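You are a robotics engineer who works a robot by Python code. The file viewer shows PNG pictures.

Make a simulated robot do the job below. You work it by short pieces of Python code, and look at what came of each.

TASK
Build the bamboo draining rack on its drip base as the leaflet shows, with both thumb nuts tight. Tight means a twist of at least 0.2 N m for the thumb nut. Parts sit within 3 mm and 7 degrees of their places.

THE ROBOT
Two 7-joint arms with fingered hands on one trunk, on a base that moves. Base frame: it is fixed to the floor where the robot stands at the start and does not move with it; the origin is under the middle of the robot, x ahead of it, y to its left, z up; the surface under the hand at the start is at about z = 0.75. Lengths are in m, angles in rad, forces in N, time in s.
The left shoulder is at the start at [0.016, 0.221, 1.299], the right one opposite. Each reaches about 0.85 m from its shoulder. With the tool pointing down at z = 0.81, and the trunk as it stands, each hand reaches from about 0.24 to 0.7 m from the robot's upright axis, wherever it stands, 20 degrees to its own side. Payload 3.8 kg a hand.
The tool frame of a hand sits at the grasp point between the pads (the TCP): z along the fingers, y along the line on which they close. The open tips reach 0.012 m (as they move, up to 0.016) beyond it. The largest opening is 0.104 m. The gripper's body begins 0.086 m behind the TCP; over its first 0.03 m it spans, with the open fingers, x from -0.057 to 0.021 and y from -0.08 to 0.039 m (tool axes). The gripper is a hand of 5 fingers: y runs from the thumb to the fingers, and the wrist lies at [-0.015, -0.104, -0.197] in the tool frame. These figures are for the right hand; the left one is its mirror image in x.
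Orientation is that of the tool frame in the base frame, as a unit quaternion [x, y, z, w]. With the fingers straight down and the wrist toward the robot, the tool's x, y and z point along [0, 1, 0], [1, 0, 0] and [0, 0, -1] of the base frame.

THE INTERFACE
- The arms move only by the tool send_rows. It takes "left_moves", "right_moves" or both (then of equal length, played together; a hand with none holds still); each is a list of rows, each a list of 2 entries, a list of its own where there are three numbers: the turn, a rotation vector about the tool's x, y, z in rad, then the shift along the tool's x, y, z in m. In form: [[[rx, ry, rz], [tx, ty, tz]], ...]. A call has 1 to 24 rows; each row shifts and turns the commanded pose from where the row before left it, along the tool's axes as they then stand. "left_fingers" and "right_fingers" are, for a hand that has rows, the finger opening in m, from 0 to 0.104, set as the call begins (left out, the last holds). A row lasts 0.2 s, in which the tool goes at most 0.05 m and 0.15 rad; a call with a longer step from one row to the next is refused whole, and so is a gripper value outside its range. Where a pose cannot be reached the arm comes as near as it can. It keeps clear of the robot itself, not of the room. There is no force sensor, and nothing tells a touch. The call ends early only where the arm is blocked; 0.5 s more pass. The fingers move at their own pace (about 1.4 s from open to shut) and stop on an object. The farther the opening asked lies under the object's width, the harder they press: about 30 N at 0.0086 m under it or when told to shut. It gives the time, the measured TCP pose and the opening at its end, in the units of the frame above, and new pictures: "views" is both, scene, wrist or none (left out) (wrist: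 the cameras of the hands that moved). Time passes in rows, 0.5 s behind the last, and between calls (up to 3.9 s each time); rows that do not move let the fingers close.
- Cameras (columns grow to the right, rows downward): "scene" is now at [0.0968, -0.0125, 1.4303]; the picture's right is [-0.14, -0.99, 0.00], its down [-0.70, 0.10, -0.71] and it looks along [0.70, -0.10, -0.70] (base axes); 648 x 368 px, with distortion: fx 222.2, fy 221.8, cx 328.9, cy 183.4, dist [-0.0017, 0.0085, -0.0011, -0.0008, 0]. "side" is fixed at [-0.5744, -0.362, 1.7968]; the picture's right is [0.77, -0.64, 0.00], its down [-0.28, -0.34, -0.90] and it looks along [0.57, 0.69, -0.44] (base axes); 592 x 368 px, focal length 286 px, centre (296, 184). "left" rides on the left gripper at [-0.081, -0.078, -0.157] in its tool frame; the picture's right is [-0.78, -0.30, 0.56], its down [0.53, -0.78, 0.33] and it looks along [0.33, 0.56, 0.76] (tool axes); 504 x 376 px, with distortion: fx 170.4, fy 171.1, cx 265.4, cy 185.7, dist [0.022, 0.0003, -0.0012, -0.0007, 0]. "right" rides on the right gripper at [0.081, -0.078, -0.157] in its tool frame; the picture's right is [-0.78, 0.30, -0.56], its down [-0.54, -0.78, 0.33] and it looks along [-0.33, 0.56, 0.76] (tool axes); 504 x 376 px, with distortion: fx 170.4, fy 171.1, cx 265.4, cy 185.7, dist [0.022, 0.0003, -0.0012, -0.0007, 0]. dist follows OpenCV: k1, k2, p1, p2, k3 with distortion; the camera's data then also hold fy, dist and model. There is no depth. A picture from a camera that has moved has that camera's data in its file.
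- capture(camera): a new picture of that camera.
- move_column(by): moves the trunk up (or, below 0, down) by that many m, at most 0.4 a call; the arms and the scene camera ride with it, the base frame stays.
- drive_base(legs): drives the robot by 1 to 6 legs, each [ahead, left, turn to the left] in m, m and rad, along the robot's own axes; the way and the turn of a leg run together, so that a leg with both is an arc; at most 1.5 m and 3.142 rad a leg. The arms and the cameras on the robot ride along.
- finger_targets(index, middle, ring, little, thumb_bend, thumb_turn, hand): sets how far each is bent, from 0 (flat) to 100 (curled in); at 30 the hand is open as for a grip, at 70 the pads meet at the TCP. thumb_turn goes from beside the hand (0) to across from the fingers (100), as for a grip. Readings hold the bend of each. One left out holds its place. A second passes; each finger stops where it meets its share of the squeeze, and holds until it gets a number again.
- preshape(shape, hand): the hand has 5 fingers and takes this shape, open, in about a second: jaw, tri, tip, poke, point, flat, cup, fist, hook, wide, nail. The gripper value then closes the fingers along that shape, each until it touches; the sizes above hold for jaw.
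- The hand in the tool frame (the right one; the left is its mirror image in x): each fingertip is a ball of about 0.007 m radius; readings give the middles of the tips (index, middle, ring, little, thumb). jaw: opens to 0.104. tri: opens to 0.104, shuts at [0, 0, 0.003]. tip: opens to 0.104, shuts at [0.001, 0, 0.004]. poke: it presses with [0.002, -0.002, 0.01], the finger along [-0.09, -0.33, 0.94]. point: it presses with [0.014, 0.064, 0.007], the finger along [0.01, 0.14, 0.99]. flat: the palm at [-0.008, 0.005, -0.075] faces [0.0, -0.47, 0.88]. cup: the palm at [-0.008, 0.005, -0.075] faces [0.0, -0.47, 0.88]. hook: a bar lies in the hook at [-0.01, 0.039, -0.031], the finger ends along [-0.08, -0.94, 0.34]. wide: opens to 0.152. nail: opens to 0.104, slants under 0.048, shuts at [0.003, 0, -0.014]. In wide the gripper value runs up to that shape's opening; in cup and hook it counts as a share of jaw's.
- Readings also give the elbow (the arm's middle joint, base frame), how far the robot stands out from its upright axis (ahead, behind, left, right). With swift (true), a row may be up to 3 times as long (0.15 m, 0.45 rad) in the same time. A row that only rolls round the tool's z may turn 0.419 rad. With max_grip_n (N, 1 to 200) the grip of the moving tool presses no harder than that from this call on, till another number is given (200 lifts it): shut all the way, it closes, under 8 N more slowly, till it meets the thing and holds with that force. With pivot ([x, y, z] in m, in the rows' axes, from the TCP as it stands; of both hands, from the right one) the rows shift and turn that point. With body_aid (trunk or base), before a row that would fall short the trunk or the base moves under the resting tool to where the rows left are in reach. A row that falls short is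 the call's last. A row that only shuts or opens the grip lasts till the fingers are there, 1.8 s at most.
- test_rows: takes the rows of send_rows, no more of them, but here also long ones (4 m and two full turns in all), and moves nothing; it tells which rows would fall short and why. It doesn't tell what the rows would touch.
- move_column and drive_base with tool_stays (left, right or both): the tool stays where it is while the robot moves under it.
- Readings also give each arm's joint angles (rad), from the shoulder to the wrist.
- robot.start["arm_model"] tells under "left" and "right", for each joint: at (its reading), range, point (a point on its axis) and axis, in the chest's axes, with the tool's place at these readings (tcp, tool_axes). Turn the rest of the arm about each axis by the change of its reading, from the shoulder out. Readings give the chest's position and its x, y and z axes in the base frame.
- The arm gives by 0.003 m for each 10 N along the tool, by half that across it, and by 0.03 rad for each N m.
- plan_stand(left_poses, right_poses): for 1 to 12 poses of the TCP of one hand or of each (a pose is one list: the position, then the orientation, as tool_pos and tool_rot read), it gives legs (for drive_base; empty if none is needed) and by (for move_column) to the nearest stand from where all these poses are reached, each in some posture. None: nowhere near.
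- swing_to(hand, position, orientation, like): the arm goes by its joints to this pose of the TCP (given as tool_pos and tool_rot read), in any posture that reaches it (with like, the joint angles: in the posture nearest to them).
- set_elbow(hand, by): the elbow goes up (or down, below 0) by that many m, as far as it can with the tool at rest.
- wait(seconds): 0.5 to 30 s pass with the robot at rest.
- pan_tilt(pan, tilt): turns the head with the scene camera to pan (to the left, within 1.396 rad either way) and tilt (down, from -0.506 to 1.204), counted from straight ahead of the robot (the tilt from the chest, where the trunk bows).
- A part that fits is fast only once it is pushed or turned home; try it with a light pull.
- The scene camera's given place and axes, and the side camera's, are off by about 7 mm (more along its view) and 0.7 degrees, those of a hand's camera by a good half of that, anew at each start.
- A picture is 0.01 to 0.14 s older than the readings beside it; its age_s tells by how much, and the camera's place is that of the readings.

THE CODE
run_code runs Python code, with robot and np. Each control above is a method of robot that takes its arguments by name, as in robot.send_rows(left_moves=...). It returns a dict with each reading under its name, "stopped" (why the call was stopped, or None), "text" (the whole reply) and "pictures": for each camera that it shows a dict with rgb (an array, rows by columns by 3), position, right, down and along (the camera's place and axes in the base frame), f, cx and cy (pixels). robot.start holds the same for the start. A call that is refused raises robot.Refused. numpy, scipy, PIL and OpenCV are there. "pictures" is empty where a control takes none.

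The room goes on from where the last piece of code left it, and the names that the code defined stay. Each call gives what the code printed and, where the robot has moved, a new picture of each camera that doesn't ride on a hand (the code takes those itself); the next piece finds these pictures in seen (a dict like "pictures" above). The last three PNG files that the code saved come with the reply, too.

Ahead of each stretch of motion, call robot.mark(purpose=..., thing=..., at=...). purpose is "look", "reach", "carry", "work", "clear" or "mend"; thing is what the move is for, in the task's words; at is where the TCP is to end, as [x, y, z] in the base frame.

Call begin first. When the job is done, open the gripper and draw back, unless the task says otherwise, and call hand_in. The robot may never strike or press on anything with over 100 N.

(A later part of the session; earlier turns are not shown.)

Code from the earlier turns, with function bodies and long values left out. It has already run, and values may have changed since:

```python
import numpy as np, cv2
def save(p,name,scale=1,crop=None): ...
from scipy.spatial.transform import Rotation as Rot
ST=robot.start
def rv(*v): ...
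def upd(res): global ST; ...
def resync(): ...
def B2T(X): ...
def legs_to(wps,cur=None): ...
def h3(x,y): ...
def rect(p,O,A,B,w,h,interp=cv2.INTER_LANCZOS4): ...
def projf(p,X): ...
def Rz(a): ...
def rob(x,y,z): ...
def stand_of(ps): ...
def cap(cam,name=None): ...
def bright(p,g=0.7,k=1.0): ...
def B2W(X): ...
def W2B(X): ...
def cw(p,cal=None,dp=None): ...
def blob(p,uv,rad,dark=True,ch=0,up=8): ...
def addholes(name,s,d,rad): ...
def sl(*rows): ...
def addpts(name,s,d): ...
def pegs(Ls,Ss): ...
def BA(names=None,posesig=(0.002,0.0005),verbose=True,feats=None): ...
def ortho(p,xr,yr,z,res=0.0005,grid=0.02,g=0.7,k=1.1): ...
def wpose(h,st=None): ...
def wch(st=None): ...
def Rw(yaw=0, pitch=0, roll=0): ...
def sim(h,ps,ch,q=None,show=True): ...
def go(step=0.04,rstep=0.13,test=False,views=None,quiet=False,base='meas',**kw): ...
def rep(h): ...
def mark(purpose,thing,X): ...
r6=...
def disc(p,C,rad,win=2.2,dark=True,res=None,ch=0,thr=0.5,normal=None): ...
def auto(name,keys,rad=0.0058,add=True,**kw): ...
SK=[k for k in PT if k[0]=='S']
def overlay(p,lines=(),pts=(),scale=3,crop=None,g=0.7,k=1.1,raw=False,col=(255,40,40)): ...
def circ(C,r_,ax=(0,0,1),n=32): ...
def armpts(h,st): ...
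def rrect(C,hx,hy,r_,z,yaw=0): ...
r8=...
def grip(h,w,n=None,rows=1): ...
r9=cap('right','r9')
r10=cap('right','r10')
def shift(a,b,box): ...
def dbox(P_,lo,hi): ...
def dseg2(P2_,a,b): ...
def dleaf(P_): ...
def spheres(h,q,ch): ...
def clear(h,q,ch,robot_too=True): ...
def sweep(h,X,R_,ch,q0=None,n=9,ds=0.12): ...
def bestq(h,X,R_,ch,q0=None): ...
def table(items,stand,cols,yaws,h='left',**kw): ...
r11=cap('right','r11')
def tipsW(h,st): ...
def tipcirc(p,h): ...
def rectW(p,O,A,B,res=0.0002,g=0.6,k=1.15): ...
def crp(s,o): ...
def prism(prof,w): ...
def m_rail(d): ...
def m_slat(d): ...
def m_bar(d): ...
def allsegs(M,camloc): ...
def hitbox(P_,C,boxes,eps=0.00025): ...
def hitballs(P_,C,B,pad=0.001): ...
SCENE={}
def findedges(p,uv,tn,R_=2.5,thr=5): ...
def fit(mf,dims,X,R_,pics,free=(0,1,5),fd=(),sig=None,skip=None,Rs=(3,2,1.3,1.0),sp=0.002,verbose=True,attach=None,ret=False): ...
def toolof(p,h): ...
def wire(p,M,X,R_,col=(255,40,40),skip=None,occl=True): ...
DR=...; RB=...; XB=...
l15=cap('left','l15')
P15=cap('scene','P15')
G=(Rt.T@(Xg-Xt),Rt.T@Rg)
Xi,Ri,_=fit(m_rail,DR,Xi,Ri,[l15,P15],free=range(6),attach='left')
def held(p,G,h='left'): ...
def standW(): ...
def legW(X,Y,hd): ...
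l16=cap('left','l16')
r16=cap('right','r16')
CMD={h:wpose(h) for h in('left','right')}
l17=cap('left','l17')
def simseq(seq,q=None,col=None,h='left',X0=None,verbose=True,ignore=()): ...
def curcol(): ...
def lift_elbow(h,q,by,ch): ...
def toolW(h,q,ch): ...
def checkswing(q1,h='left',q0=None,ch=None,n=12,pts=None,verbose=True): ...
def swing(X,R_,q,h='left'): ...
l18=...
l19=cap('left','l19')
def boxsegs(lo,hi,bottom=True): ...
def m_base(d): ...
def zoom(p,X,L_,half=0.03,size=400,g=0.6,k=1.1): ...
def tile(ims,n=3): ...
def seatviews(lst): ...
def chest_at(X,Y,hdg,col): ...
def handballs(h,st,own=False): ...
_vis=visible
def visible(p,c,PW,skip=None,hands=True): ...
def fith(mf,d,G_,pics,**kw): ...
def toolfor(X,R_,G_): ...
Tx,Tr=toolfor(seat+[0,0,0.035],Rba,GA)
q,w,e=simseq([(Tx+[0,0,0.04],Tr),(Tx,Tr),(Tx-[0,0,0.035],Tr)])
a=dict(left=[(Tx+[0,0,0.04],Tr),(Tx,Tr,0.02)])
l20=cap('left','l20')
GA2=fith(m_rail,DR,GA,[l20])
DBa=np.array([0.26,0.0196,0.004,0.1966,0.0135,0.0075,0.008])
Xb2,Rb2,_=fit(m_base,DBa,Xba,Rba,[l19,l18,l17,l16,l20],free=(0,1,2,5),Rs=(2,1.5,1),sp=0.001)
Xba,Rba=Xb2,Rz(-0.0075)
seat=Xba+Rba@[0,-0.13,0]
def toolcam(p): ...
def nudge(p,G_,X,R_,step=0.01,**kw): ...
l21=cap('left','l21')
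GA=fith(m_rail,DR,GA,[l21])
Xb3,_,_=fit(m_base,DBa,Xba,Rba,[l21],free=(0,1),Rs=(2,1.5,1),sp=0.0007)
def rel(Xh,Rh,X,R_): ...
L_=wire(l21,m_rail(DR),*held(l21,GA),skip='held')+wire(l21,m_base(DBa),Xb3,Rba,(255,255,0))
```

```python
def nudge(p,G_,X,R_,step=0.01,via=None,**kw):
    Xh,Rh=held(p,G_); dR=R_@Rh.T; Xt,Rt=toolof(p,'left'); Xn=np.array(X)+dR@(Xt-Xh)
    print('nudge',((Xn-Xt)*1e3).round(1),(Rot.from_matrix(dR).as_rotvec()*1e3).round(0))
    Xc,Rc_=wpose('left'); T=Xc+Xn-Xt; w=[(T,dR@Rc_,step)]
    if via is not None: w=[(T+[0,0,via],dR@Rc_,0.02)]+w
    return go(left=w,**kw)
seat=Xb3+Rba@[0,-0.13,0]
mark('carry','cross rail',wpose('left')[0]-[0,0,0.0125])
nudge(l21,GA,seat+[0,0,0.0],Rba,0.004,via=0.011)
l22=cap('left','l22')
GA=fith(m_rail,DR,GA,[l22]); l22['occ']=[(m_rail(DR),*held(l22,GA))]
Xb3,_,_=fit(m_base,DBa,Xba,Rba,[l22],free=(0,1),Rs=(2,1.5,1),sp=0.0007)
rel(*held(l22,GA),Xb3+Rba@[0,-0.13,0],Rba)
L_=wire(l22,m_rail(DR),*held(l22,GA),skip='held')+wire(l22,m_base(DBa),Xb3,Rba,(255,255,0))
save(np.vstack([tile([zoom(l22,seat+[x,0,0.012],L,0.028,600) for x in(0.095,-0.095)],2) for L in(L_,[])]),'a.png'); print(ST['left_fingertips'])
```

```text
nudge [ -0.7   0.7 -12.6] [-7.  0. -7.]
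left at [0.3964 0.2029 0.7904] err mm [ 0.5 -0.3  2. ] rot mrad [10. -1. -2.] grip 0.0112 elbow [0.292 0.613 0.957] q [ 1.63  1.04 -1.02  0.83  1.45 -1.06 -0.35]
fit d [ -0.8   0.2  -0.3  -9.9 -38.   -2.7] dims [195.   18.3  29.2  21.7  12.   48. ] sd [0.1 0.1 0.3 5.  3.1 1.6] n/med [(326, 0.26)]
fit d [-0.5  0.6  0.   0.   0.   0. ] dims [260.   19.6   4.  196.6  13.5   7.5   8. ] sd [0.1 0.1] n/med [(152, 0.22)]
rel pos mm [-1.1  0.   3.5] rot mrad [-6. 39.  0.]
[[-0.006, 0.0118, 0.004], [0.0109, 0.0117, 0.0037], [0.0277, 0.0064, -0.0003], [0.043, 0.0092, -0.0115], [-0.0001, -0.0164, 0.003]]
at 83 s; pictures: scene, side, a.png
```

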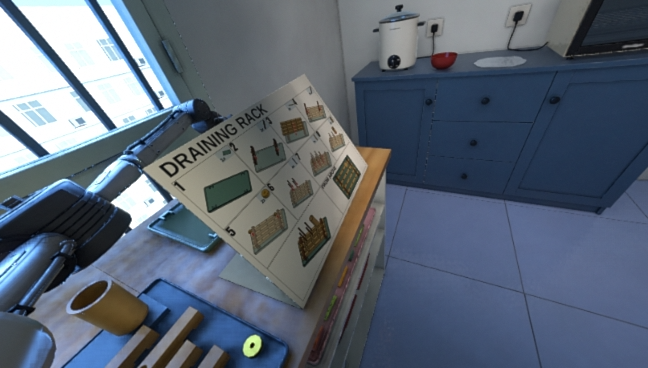

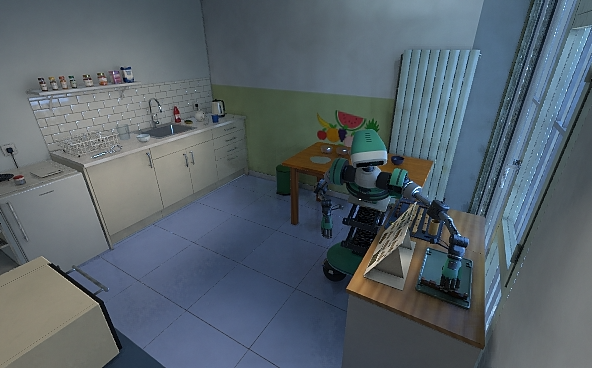

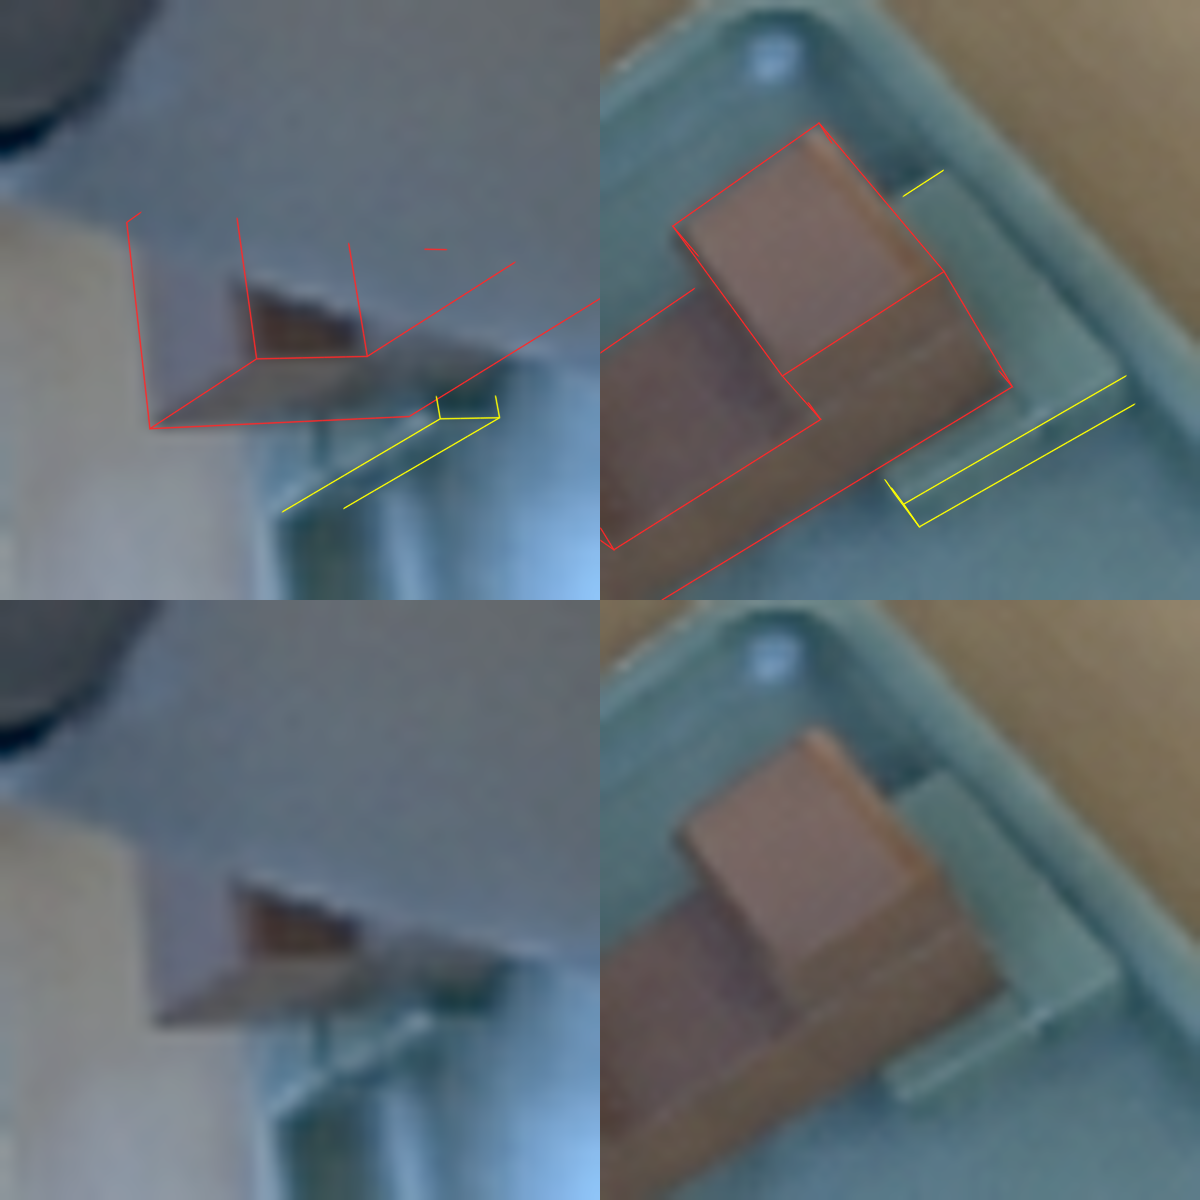

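```python
def dmove(*ds,h='left',step=0.003,rot=None,**kw):
    """relative moves of the commanded pose, W axes"""
    X,R_=wpose(h); w=[]
    for d in ds:
        X=X+np.array(d[:3]); R_=(rv(d[3:6]) if len(d)>3 else np.eye(3))@R_; w.append((X,R_,step))
    c0=CMD[h]; res=go(**{h:w},quiet=True,**kw); 
    CMD[h]=(c0[0]+np.sum([d[:3] for d in ds],0),w[-1][1]); rep(h); return res
mark('work','cross rail',wpose('left')[0]+[0.002,0,-0.003])
dmove((0.002,0,0),(0,0,-0.002))
def checkrail(name,G_,sy):
    p=cap('left',name); G_=fith(m_rail,DR,G_,[p]); p['occ']=[(m_rail(DR),*held(p,G_))]
    Xb_,_,_=fit(m_base,DBa,Xba,Rba,[p],free=(0,1),Rs=(2,1.5,1),sp=0.0007); s=Xb_+Rba@[0,sy*0.13,0]
    rel(*held(p,G_),s,Rba)
    L_=wire(p,m_rail(DR),*held(p,G_),skip='held')+wire(p,m_base(DBa),Xb_,Rba,(255,255,0))
    save(np.vstack([tile([zoom(p,s+[x,0,0.012],L,0.028,400) for x in(0.095,-0.095)],2) for L in(L_,[])]),'a.png')
    return p,G_,s
l23,GA,seat=checkrail('l23',GA,-1)
```

```text
left at [0.3959 0.2018 0.788 ] err mm [-2.  -1.4  1.6] rot mrad [0. 0. 0.] grip 0.0112 elbow [0.288 0.614 0.956] q [ 1.63  1.03 -1.02  0.81  1.45 -1.06 -0.37]
fit d [ 0.5 -0.2  0.1  2.3 35.5 -0.4] dims [195.   18.3  29.2  21.7  12.   48. ] sd [0.1 0.1 0.3 4.5 3.  1.6] n/med [(322, 0.24)]
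fit d [-2.  -0.2  0.   0.   0.   0. ] dims [260.   19.6   4.  196.6  13.5   7.5   8. ] sd [0.1 0.1] n/med [(214, 0.16)]
rel pos mm [ 0.4 -1.1 -0.5] rot mrad [-3.  3. -1.]
at 84 s; pictures: scene, side, a.png
```

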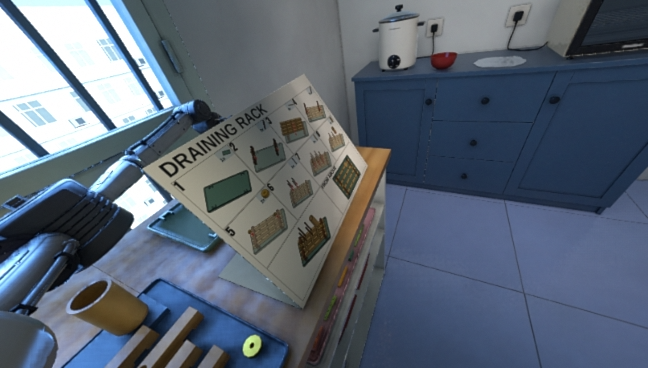

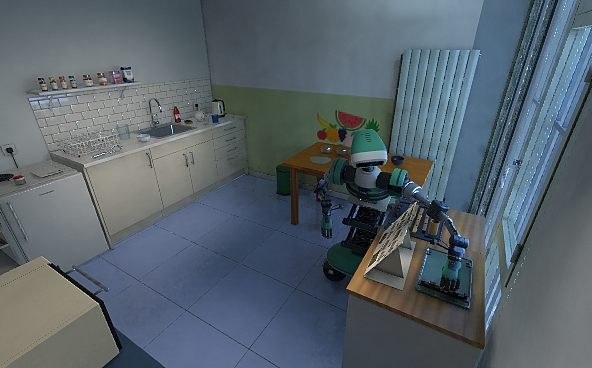

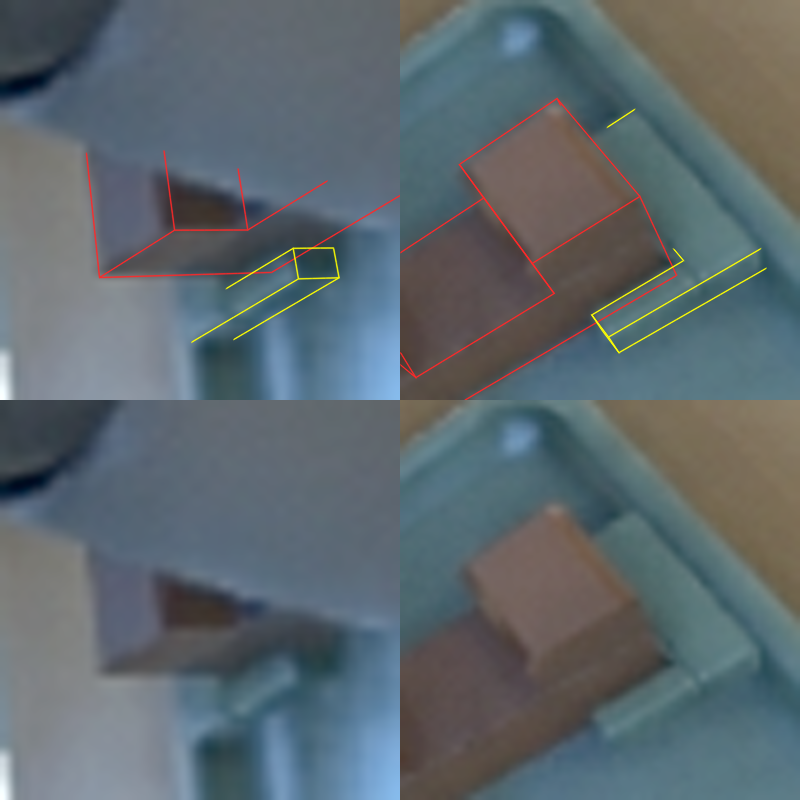

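```python
X0,R0_=wpose('left')
mark('clear','cross rail',[0.39,0.36,0.90])
grip('left',0.04)
go(left=[(X0+[0,0,0.05],R0_,0.025)]); l24=cap('left','l24')
SCENE['railR']=(m_rail(DR),seat,Rba); del SCENE['railR']
XR,RR,_=fit(m_rail,DR,seat,Rba,[l24],free=range(6)); l24['occ']=[(m_rail(DR),XR,RR)]
Xb_,_,_=fit(m_base,DBa,Xba,Rba,[l24],free=(0,1),Rs=(2,1.5,1),sp=0.0007); rel(XR,RR,Xb_+Rba@[0,-0.13,0],Rba)
save(overlay(l24,wire(l24,m_rail(DR),XR,RR,skip='held'),[],5,(200,140,400,300),0.6),'a.png')
TB=XB+RB@[0.002,0,0.0265]; RBt=Rw(-180+np.degrees(0.0245)); print(TB)
for col in (0.0,0.05):
    print(col)
    simseq([([0.39,0.40,0.93],Rw(-90)),col,([0.30,0.66,0.95],Rw(-125)),([0.10,0.83,0.89],Rw(-175)),(TB+[0,0,0.06],RBt),(TB,RBt)]);
```

```text
left grip 0.04 bend [55.0, 55.0, 55.0, 55.0, 55.0, 100.0] tips [[-6.5, 26.8, 4.3], [10.6, 27.6, 4.5], [27.2, 27.7, -0.2], [42.9, 29.1, -11.6], [-0.3, -27.9, 3.0]]
left at [0.3942 0.2042 0.8377] err mm [-1.7  2.4 -0.3] rot mrad [0. 0. 0.] grip 0.0402 elbow [0.288 0.609 0.974] q [ 1.72  1.03 -1.    0.82  1.4  -1.16 -0.35]
fit d [  1.4  -1.1  -2.3 -20.3   2.6  -5.1] dims [195.   18.3  29.2  21.7  12.   48. ] sd [ 0.3  0.2  0.7  5.4 12.   4.4] n/med [(314, 0.28)]
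fit d [-0.6  0.1  0.   0.   0.   0. ] dims [260.   19.6   4.  196.6  13.5   7.5   8. ] sd [0.2 0.1] n/med [(130, 0.23)]
rel pos mm [ 0.  -1.4 -2.3] rot mrad [-20.   2.  -5.]
[0.0536 0.8596 0.7799]
0.0
  [0.39 0.4  0.93] err 0.0000 clear 0.038 elbow-cup q [ 1.63  1.77 -0.95  1.63  1.72 -1.26 -0.11] elbow [0.343 0.809 1.017]
  0.0 err 0.0002 clear 0.115 fore-handle q [ 1.13  1.38 -1.54  1.25  1.8  -0.51 -0.27] elbow [0.333 0.796 1.263]
  [0.3  0.66 0.95] err 0.0001 clear 0.098 wrist-handle q [ 1.19  2.13 -1.83  2.03  2.31 -0.58 -1.34] elbow [0.314 0.995 1.343]
  [0.1  0.83 0.89] err 0.0001 clear 0.096 palm-self q [ 0.99  2.08 -2.17  2.46  1.84 -0.47 -1.78] elbow [0.318 0.981 1.354]
  [0.054 0.86  0.84 ] err 0.0002 clear 0.042 palm-self q [ 0.93  1.75 -2.34  2.39  1.29 -0.19 -1.29] elbow [0.342 0.911 1.303]
  [0.054 0.86  0.78 ] err 0.0002 clear 0.042 palm-self q [ 0.5   1.5  -1.99  2.18  0.68 -0.04 -0.61] elbow [0.341 0.861 1.251]
0.05
  [0.39 0.4  0.93] err 0.0000 clear 0.038 elbow-cup q [ 1.63  1.77 -0.95  1.63  1.72 -1.26 -0.11] elbow [0.343 0.809 1.017]
  0.05 err 0.0002 clear 0.115 fore-handle q [ 1.04  1.29 -1.56  1.13  1.94 -0.41 -0.41] elbow [0.323 0.778 1.292]
  [0.3  0.66 0.95] err 0.0001 clear 0.100 wrist-handle q [ 1.05  1.99 -1.87  1.93  2.58 -0.44 -1.61] elbow [0.329 0.956 1.39 ]
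  [0.1  0.83 0.89] err 0.0002 clear 0.096 palm-self q [ 0.78  1.82 -2.09  2.3   2.04 -0.25 -1.94] elbow [0.34  0.915 1.374]
  [0.054 0.86  0.84 ] err 0.0002 clear 0.042 palm-self q [ 0.44  1.53 -1.92  2.22  0.87 -0.05 -0.79] elbow [0.342 0.866 1.31 ]
  [0.054 0.86  0.78 ] err 0.0002 clear 0.042 palm-self q [ 0.33  1.35 -1.83  1.99  0.81  0.01 -0.72] elbow [0.33  0.852 1.258]
at 86 s; pictures: scene, side, a.png
```

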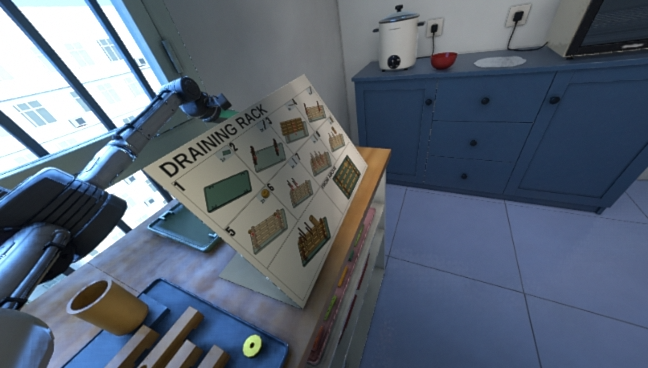

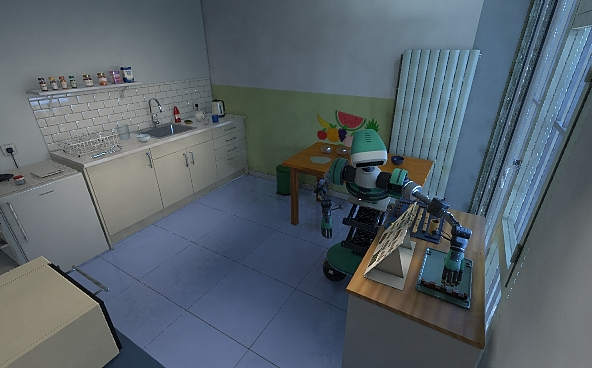

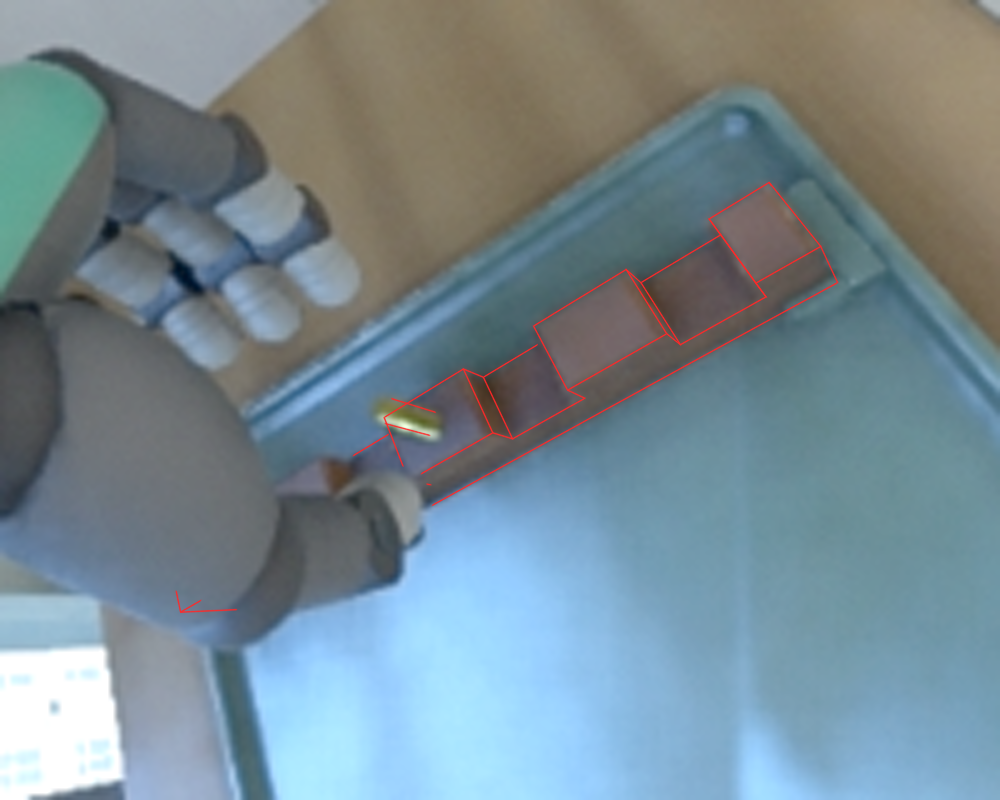

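```python
mark('reach','cross rail',[0.39,0.40,0.93])
go(left=[([0.39,0.40,0.93],Rw(-90))]); l25=cap('left','l25')
def column(to,stay=True):
    res=upd(robot.move_column(by=float(to-curcol()),**({'tool_stays':'left'} if stay else {})))
    ex={k:v for k,v in res.items() if k not in robot.start and 'allow a turn' not in k}
    c,R_=wch(); print('col',round(curcol(),3),c,round(float(np.arcsin(-R_[2,0])),3),ex if ex else ''); 
    if not stay: CMD['left']=wpose('left')
    rep('left'); return res
column(0.0)
wp=[([0.30,0.66,0.95],Rw(-125)),([0.10,0.83,0.89],Rw(-175)),(TB+[0,0,0.06],RBt)]
simseq(wp+[(TB,RBt)]); go(test=True,left=wp+[(TB,RBt)])
for q in sweep('left',TB,RBt,wch())[0]: print(q.round(2),clear('left',q,wch()))
```

```text
left at [0.3895 0.3993 0.9275] err mm [-0.5 -0.7 -2.5] rot mrad [-9. -1.  2.] grip 0.0402 elbow [0.343 0.806 1.01 ] q [ 1.71  1.76 -1.03  1.64  1.7  -1.26 -0.1 ]
col 0.0 [-0.1703  0.9086  1.298 ] 0.022 
left at [0.3894 0.3984 0.9277] err mm [-0.6 -1.6 -2.3] rot mrad [-4. -1.  2.] grip 0.0402 elbow [0.331 0.795 1.265] q [ 1.17  1.38 -1.59  1.25  1.83 -0.5  -0.28]
  [0.3  0.66 0.95] err 0.0001 clear 0.098 wrist-handle q [ 1.22  2.13 -1.85  2.03  2.28 -0.59 -1.32] elbow [0.313 0.998 1.339]
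  [0.1  0.83 0.89] err 0.0001 clear 0.096 palm-self q [ 1.03  2.09 -2.2   2.46  1.82 -0.49 -1.77] elbow [0.316 0.987 1.352]
  [0.054 0.86  0.84 ] err 0.0002 clear 0.042 palm-self q [ 0.98  1.76 -2.39  2.39  1.31 -0.2  -1.31] elbow [0.341 0.915 1.303]
  [0.054 0.86  0.78 ] err 0.0002 clear 0.042 palm-self q [ 0.51  1.5  -1.99  2.18  0.68 -0.04 -0.6 ] elbow [0.341 0.86  1.251]
TEST 18 rows: ['every row is in reach']
[-1.12  0.14  0.29  2.19  1.03 -1.29 -1.98] (np.float64(0.04182720361501282), 'palm-self')
[-1.07 -0.02  0.36  2.19  0.96 -1.41 -2.06] (np.float64(0.041824197659883676), 'palm-self')
[-1.01 -0.16  0.42  2.19  0.87 -1.52 -2.15] (np.float64(0.03860318320254082), 'elbow-self')
[-0.94 -0.3   0.5   2.19  0.78 -1.62 -2.25] (np.float64(-0.0006893577879968429), 'elbow-self')
at 93 s; pictures: scene, side
```

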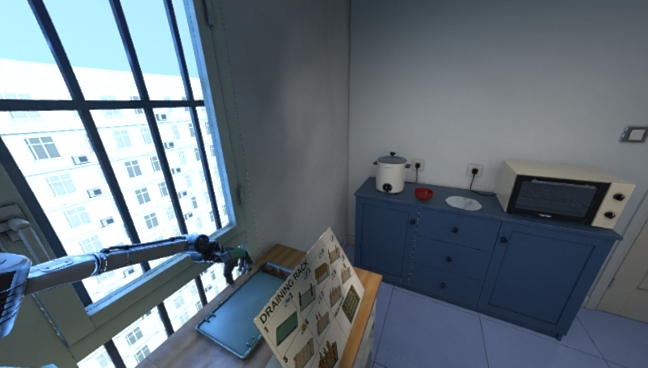

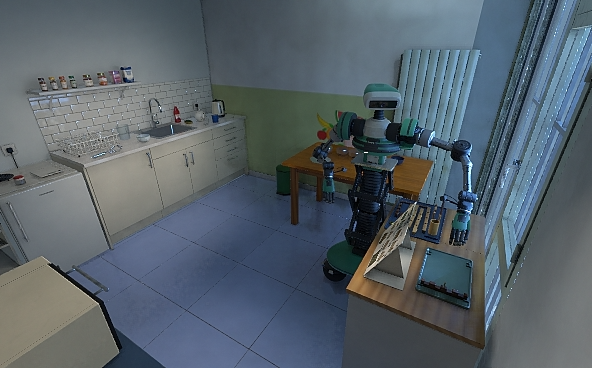

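```python
mark('reach','cross rail',TB+[0,0,0.05])
go(left=[([0.30,0.66,0.95],Rw(-125)),([0.10,0.83,0.89],Rw(-175)),(TB+[0,0,0.05],RBt)],lf=0.036)
upd(robot.pan_tilt(pan=0.45,tilt=0.75))
l26=cap('left','l26'); r26=cap('right','r26')
auto('l26',SK,add=False)
del SCENE['railB']
Xq,Rq,_=fit(m_rail,DR,XB,RB,[l26]); print(Xq)
save(overlay(l26,wire(l26,m_rail(DR),Xq,Rq),[],2.5,None,0.6),'a.png')
```

```text
left at [0.0566 0.86   0.8304] err mm [3.  0.4 0.5] rot mrad [-2.  0. -1.] grip 0.0353 elbow [0.341 0.899 1.299] q [ 0.77  1.72 -2.2   2.37  1.31 -0.14 -1.28]
l26 S3a:[-0.2 -0.3] a1.14 S3b:[-0.1 -0.4] a1.14 S3c:[-0.2 -0.6] a1.09 S4a:[-0.  -0.3] a1.07 S4b:[-0.2 -0.5] a1.12 S4c:[-0.7 -1. ] a1.10
fit d [-0.6 -0.6  0.   0.   0.  -5.2] dims [195.   18.3  29.2  21.7  12.   48. ] sd [0.1 0.1 2.1] n/med [(322, 0.25)]
[0.0531 0.857  0.7534]
at 98 s; pictures: scene, side, a.png
```

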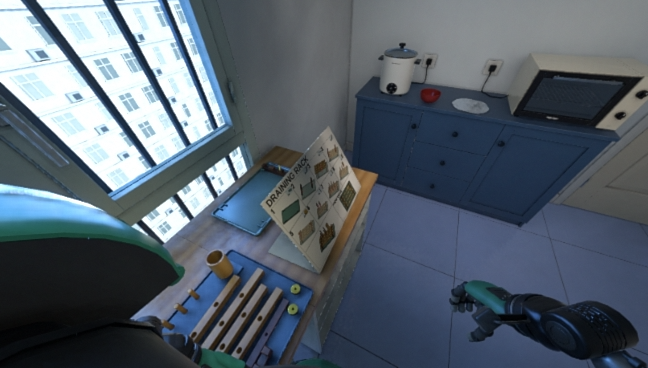

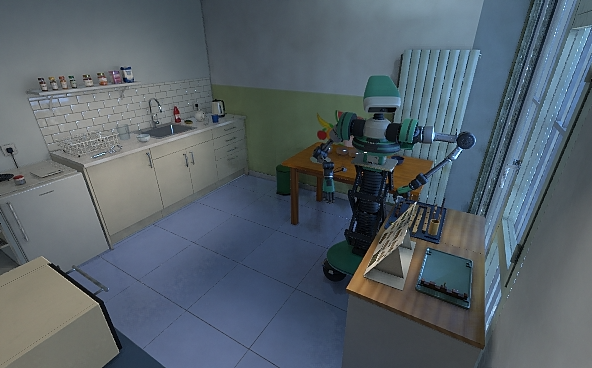

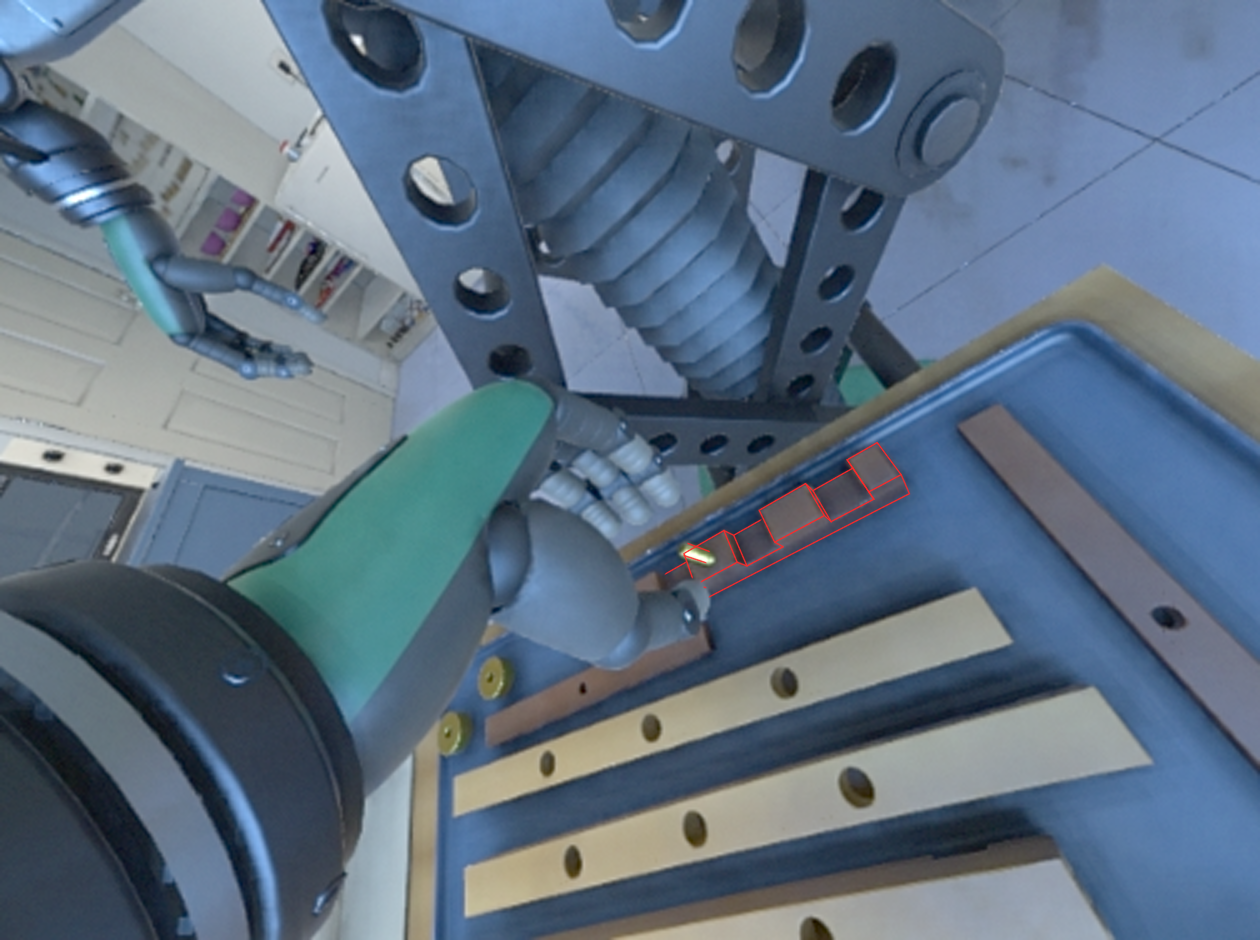

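```python
TB=Xq+Rq@[0.002,0,0.0266]
mark('reach','cross rail',TB)
go(left=[(TB+[0,0,0.015],RBt,0.02),(TB,RBt,0.008)])
grip('left',0.0,15); rep('left')
l27=cap('left','l27'); Xg,Rg,_=fit(m_rail,DR,Xq,Rq,[l27]); Xt,Rt=toolof(l27,'left'); GB=(Rt.T@(Xg-Xt),Rt.T@Rg); print(GB[0],GB[1].round(2))
seatL=Xba+Rba@[0,0.13,0]
Rtarget=Rba@Rz(np.pi)
Tx,Tr=toolfor(seatL+[0,0,0.013],Rtarget,GB); print(Tx,Rot.from_matrix(Tr@Rw(-90).T).as_rotvec())
wp=[(TB+[0,0,0.02],RBt,0.012),(TB+[0.03,-0.01,0.10],RBt),([0.24,0.75,0.95],Rw(-140)),([0.385,0.60,0.93],Rw(-95)),(Tx+[0,0,0.04],Tr),(Tx,Tr,0.02)]
simseq(wp); go(test=True,left=wp)
save(np.hstack([cv2.resize(bright(l26,0.6)[55:165,20:135],None,fx=8,fy=8,interpolation=cv2.INTER_CUBIC),cv2.resize(bright(l26,0.6)[255:365,295:365],None,fx=8,fy=8,interpolation=cv2.INTER_CUBIC)]),'a.png')
```

```text
NOTE {'left hand out of reach, approached as far as the arm can': "row 4 (row 4: the arm would meet the robot's body; short by 0.004 m and 0.0 rad)"}
left at [0.0497 0.8599 0.7844] err mm [-3.3  0.9  4.4] rot mrad [ 3.  4. -1.] grip 0.0353 elbow [0.342 0.861 1.253] q [ 0.62  1.52 -2.1   2.21  0.71 -0.04 -0.63]
left grip 0.013 bend [64.0, 63.0, 69.0, 68.0, 66.0, 100.0] tips [[-6.5, 14.7, 4.3], [10.8, 16.3, 3.5], [26.4, 9.6, 0.3], [42.5, 11.3, -11.8], [0.5, -13.3, 3.0]]
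left at [0.05   0.8597 0.7841] err mm [-3.1  0.7  4.1] rot mrad [ 3.  4. -1.] grip 0.013 elbow [0.342 0.861 1.253] q [ 0.62  1.52 -2.1   2.21  0.71 -0.04 -0.63]
fit d [-1.1 -1.1  0.   0.   0.  28.2] dims [195.   18.3  29.2  21.7  12.   48. ] sd [0.1 0.1 2. ] n/med [(314, 0.53)]
[ 0.0036 -0.0003  0.0315] [[-1.    0.03 -0.  ]
 [ 0.03  1.    0.01]
 [ 0.    0.01 -1.  ]]
[0.396  0.4647 0.806 ] [-0.0058  0.0028 -0.0338]
  [0.053 0.859 0.8  ] err 0.0002 clear 0.040 palm-self q [ 0.65  1.58 -2.11  2.27  0.9  -0.07 -0.83] elbow [0.343 0.87  1.268]
  [0.083 0.849 0.88 ] err 0.0002 clear 0.049 palm-self q [ 0.6   1.95 -1.93  2.48  1.88 -0.27 -1.83] elbow [0.332 0.925 1.359]
  [0.24 0.75 0.95] err 0.0001 clear 0.097 palm-self q [ 0.94  2.31 -1.83  2.25  2.53 -0.58 -1.84] elbow [0.285 1.016 1.397]
  [0.385 0.6   0.93 ] err 0.0001 clear 0.081 wrist-handle q [ 0.7   1.95 -1.5   1.81  2.68 -0.22 -1.16] elbow [0.333 0.921 1.362]
  [0.396 0.465 0.846] err 0.0002 clear 0.080 wrist-handle q [ 0.43  1.39 -1.01  1.26  2.01 -0.34 -0.58] elbow [0.334 0.827 1.232]
  [0.396 0.465 0.806] err 0.0001 clear 0.086 palm-table q [ 0.4   1.27 -0.98  1.13  2.08 -0.34 -0.73] elbow [0.323 0.816 1.201]
TEST 24 rows: ['every row is in reach']
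at 100 s; pictures: scene, side, a.png
```

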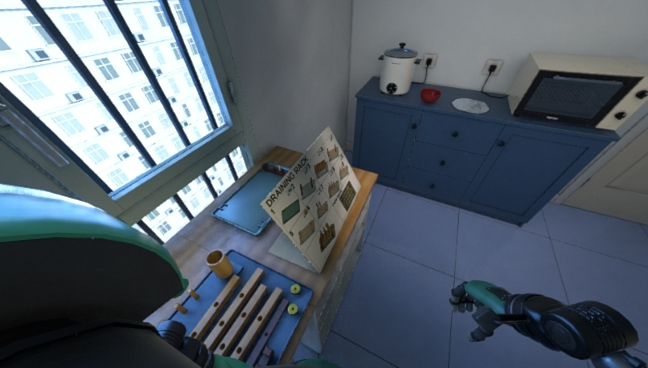

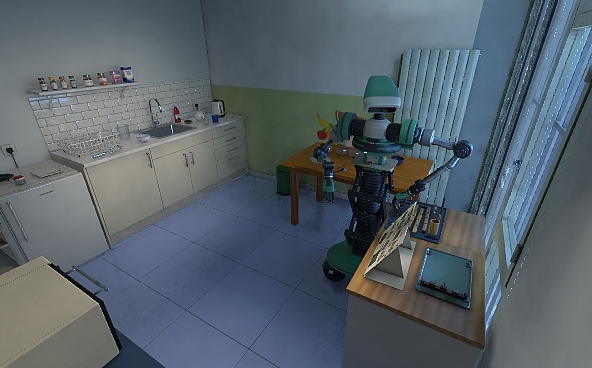

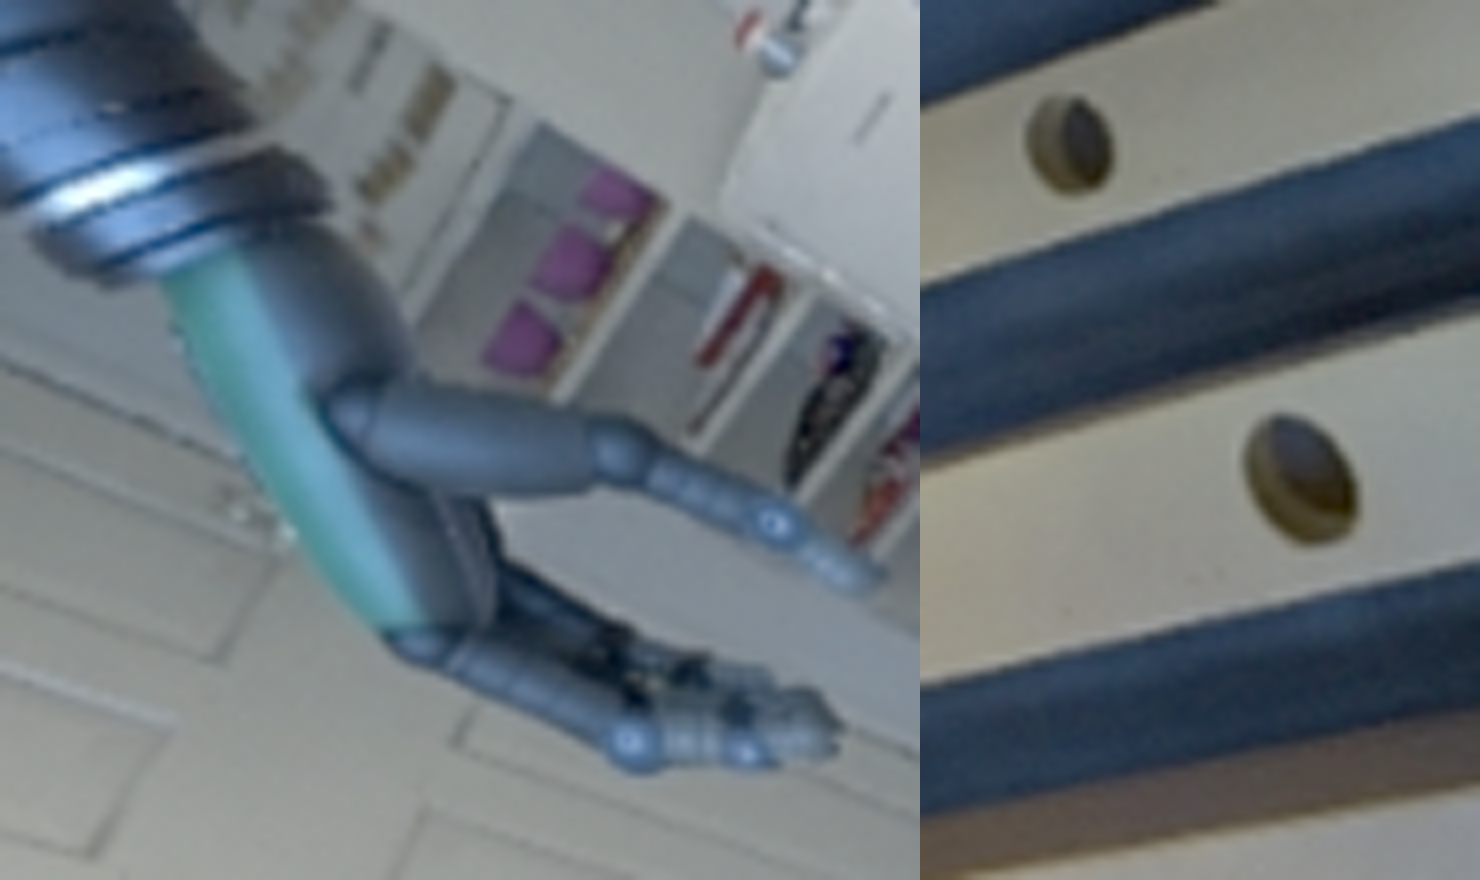

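```python
GB=fith(m_rail,DR,GB,[l27]); Xh,Rh=held(l27,GB); rel(Xh,Rh,Xq,Rq); print(GB[0])
save(np.hstack([overlay(l27,L,[],5,(185,140,385,300),0.6) for L in(wire(l27,m_rail(DR),Xh,Rh),)]),'a.png')
X0,R0_=wpose('left')
for d in([0.003,0,-0.004],[0.005,0,-0.005]):
    go(test=True,left=[(X0+d,R0_)])
```

```text
fit d [ -0.5  -2.7  -1.5 104.7  -1.  -14.1] dims [195.   18.3  29.2  21.7  12.   48. ] sd [0.1 0.2 0.3 9.  3.7 2.3] n/med [(323, 0.38)]
rel pos mm [-0.6 -1.6  1.5] rot mrad [-105.    0.   42.]
[ 0.0031 -0.003   0.0301]
TEST 1 rows: ['every row is in reach']
TEST 1 rows: ['every row is in reach']
at 100 s; pictures: scene, side, a.png
```

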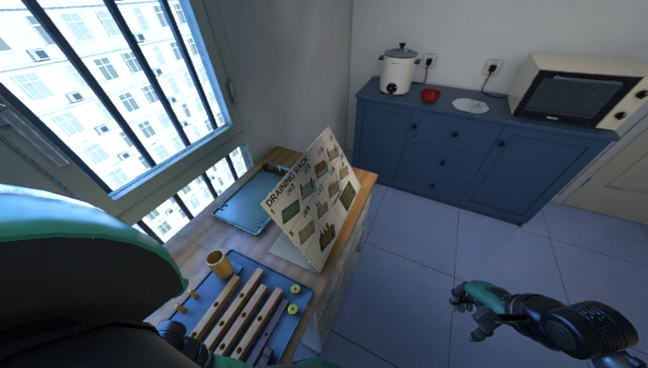

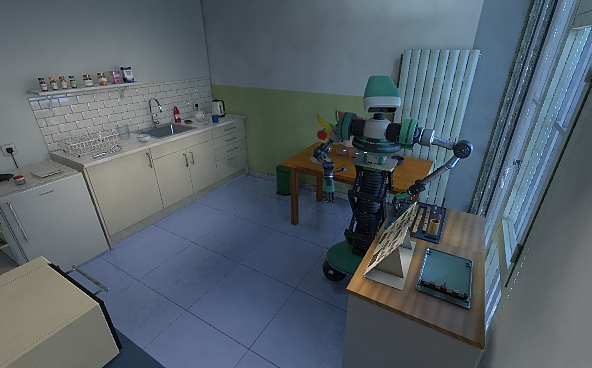

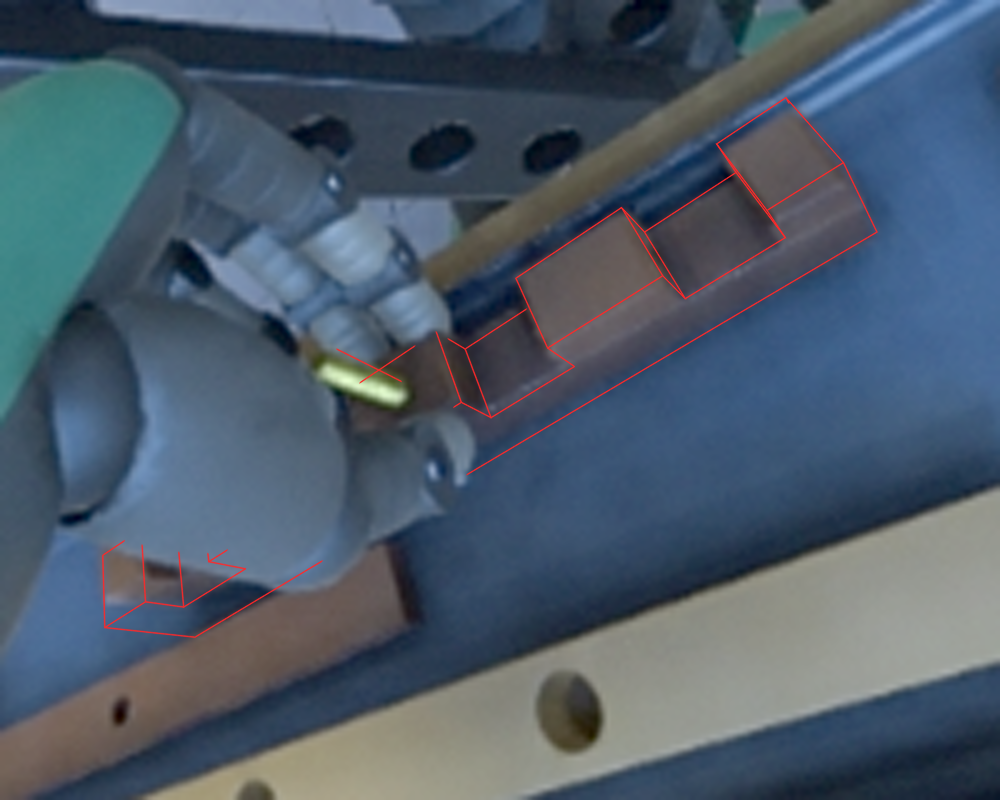

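```python
def score(p,M,X,R_,skip=None):
    c=cw(p); cl=(c['position']-X)@R_; S_=allsegs(M,cl); PL=[];T_=[]
    for a,b in S_:
        n=max(1,int(np.linalg.norm(b-a)/0.002)); t=(np.arange(n)+.5)/n; PL.append(a+(b-a)*t[:,None]); T_.append(np.tile((b-a)/np.linalg.norm(b-a),(n,1)))
    PL=np.vstack(PL);T_=np.vstack(T_);PW=PL@R_.T+X; ok=~hitbox(PL,cl,M['boxes'])&visible(p,c,PW,skip)
    uv=projf(c,PW[ok]); tn=projf(c,PW[ok]+1e-4*T_[ok]@R_.T)-uv; tn/=np.linalg.norm(tn,axis=1,keepdims=True)
    e,nn,b,g=findedges(p,uv,tn,1.5); return float((np.minimum(b,25)*g*np.exp(-0.5*(np.linalg.norm(e-uv,axis=1)/0.6)**2)).mean())
def fitm(mf,d,X,R_,p,free,starts,skip=None,**kw):
    out=[]
    for s in starts:
        s=np.array(s,float); X1,R1,_=fit(mf,d,X+s[:3],rv(s[3:])@R_,[p],free=free,verbose=False,skip=skip,**kw); out.append((score(p,mf(d),X1,R1,skip),X1,R1))
    out.sort(key=lambda t:-t[0]); print('scores',[round(o[0],1) for o in out]); return out[0][1:]
YS=[(0,0,0,0,0,a) for a in(0,-0.04,0.04,-0.08,0.08)]
X1,R1=fitm(m_rail,DR,Xq,Rq,l27,range(6),YS); rel(X1,R1,Xq,Rq)
mark('mend','cross rail',X0+[0.003,0,-0.0045])
grip('left',0.030)
dmove((0.003,0,-0.0045),step=0.003)
grip('left',0.0,15)
l28=cap('left','l28'); X1,R1=fitm(m_rail,DR,X1,R1,l28,range(6),YS); rel(X1,R1,Xq,Rq)
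Xt,Rt=toolof(l28,'left'); GB=(Rt.T@(X1-Xt),Rt.T@R1); print(GB[0])
save(overlay(l28,wire(l28,m_rail(DR),X1,R1),[],5,(185,140,385,300),0.6),'a.png')
```

```text
scores [9.9, 9.7, 9.5, 8.1, 8.1]
rel pos mm [-0.5 -1.1  2.2] rot mrad [-19.  -8.  43.]
left grip 0.0274 bend [58.0, 58.0, 58.0, 58.0, 59.0, 100.0] tips [[-6.2, 22.2, 4.2], [10.8, 22.1, 2.9], [26.5, 23.4, 0.2], [43.2, 24.0, -12.0], [0.7, -23.6, 3.1]]
left at [0.0534 0.8599 0.7806] err mm [-2.7  0.9  5.1] rot mrad [-2.  0.  0.] grip 0.0275 elbow [0.34  0.86  1.251] q [ 0.67  1.51 -2.15  2.19  0.75 -0.03 -0.67]
left grip 0.0112 bend [64.0, 65.0, 71.0, 70.0, 64.0, 100.0] tips [[-6.2, 13.2, 4.4], [11.1, 13.3, 4.1], [27.2, 4.2, -0.8], [43.0, 8.2, -12.2], [-0.8, -13.6, 2.4]]
scores [13.5, 13.4, 11.1, 10.0, 9.2]
rel pos mm [-0.3 -3.2  1.3] rot mrad [-80. -16.  27.]
[ 0.0032 -0.0011  0.0259]
at 104 s; pictures: scene, side, a.png
```

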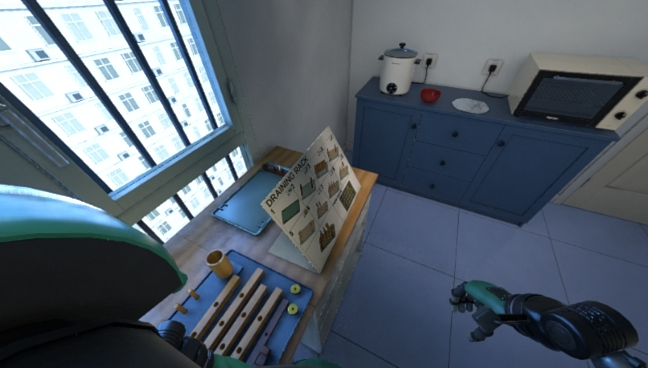

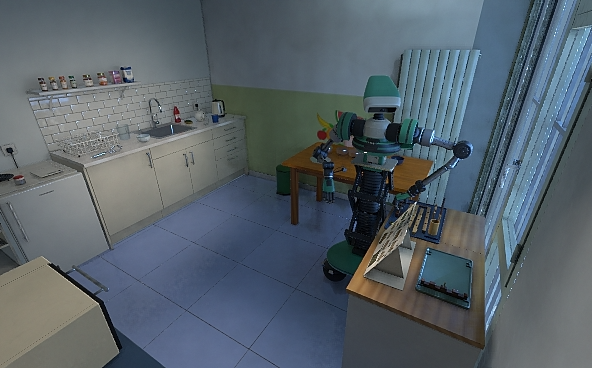

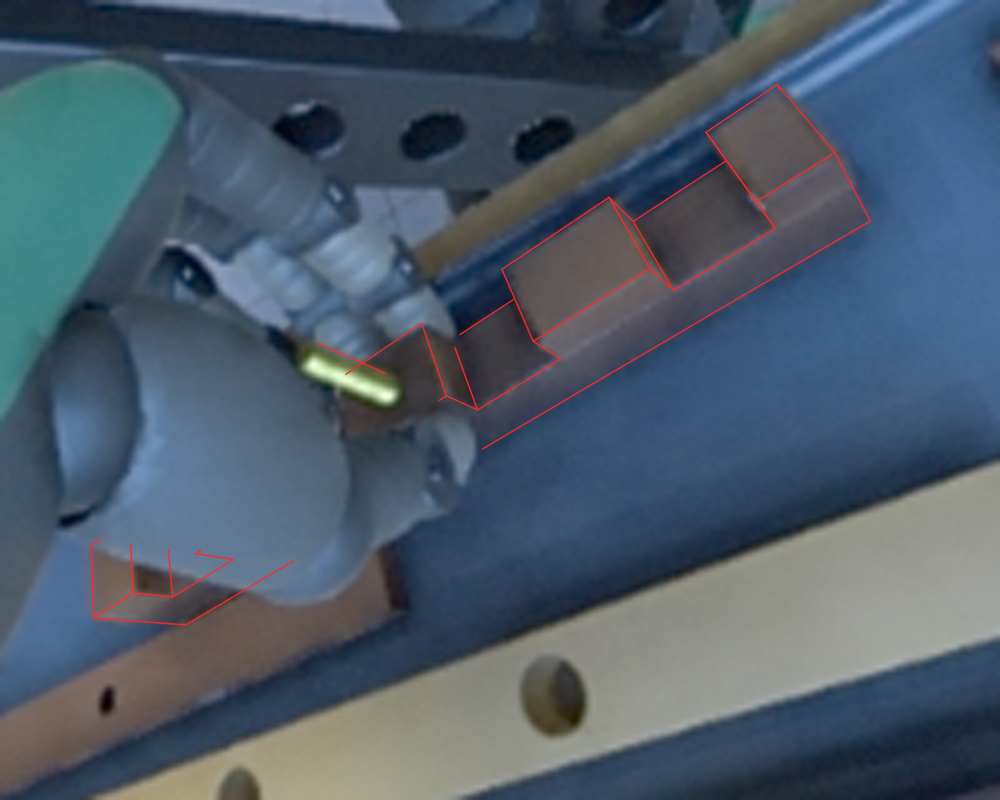

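```python
_mr=m_rail
def m_rail(d):
    M=_mr(d); M['cyl']=[]; return M
X0,R0_=wpose('left'); GB=(np.array([0.003,0,0.0268]),Rw(-180).T@Rz(np.pi/2))
Tx,Tr=toolfor(seatL+[0,0,0.025],Rtarget,GB); print(Tx,Rot.from_matrix(Tr@Rw(-90).T).as_rotvec())
wp=[(X0+[0.003,0,0.02],R0_,0.012),(X0+[0.035,-0.01,0.10],R0_),([0.24,0.75,0.95],Rw(-140)),([0.385,0.60,0.93],Rw(-95)),(Tx+[0,0,0.03],Tr),(Tx,Tr,0.02)]
if go(test=True,left=wp):
    mark('carry','cross rail',Tx); go(left=wp)
    l29=cap('left','l29'); P29=cap('scene','P29')
    SIGH=[.003]*3+[.03,.05,.05]
    X1,R1=fitm(m_rail,DR,*held(l29,GB),l29,range(6),YS,skip='held',sig=SIGH); Xt,Rt=toolof(l29,'left'); GB=(Rt.T@(X1-Xt),Rt.T@R1); print(GB[0])
    l29['occ']=[(m_rail(DR),X1,R1)]
    Xb_,_,_=fit(m_base,DBa,Xba,Rba,[l29],free=(0,1),Rs=(2,1.5,1),sp=0.0007); seatL=Xb_+Rba@[0,0.13,0]; rel(X1,R1,seatL,Rtarget)
    L_=wire(l29,m_rail(DR),X1,R1,skip='held')+wire(l29,m_base(DBa),Xb_,Rba,(255,255,0))+wire(l29,m_rail(DR),Xb_+Rba@[0,-0.13,0],Rba,(0,255,0))
    save(overlay(l29,L_,[],5,(160,40,400,290),0.6),'a.png')
```

```text
[0.3966 0.4648 0.8133] [ 0.      0.     -0.0075]
TEST 25 rows: ['every row is in reach']
left at [0.3996 0.465  0.8117] err mm [ 3.1  0.2 -1.6] rot mrad [-0. -3. -3.] grip 0.0111 elbow [0.327 0.807 1.218] q [ 0.64  1.32 -1.31  1.15  2.22 -0.28 -0.75]
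scores [16.5, 16.5, 16.5, 9.7, 6.5]
[ 0.0031 -0.0004  0.027 ]
fit d [-0.4  0.1  0.   0.   0.   0. ] dims [260.   19.6   4.  196.6  13.5   7.5   8. ] sd [0.1 0.1] n/med [(681, 0.35)]
rel pos mm [-4.1 -1.1 22.9] rot mrad [-56. -14. -52.]
at 110 s; pictures: scene, side, a.png
```

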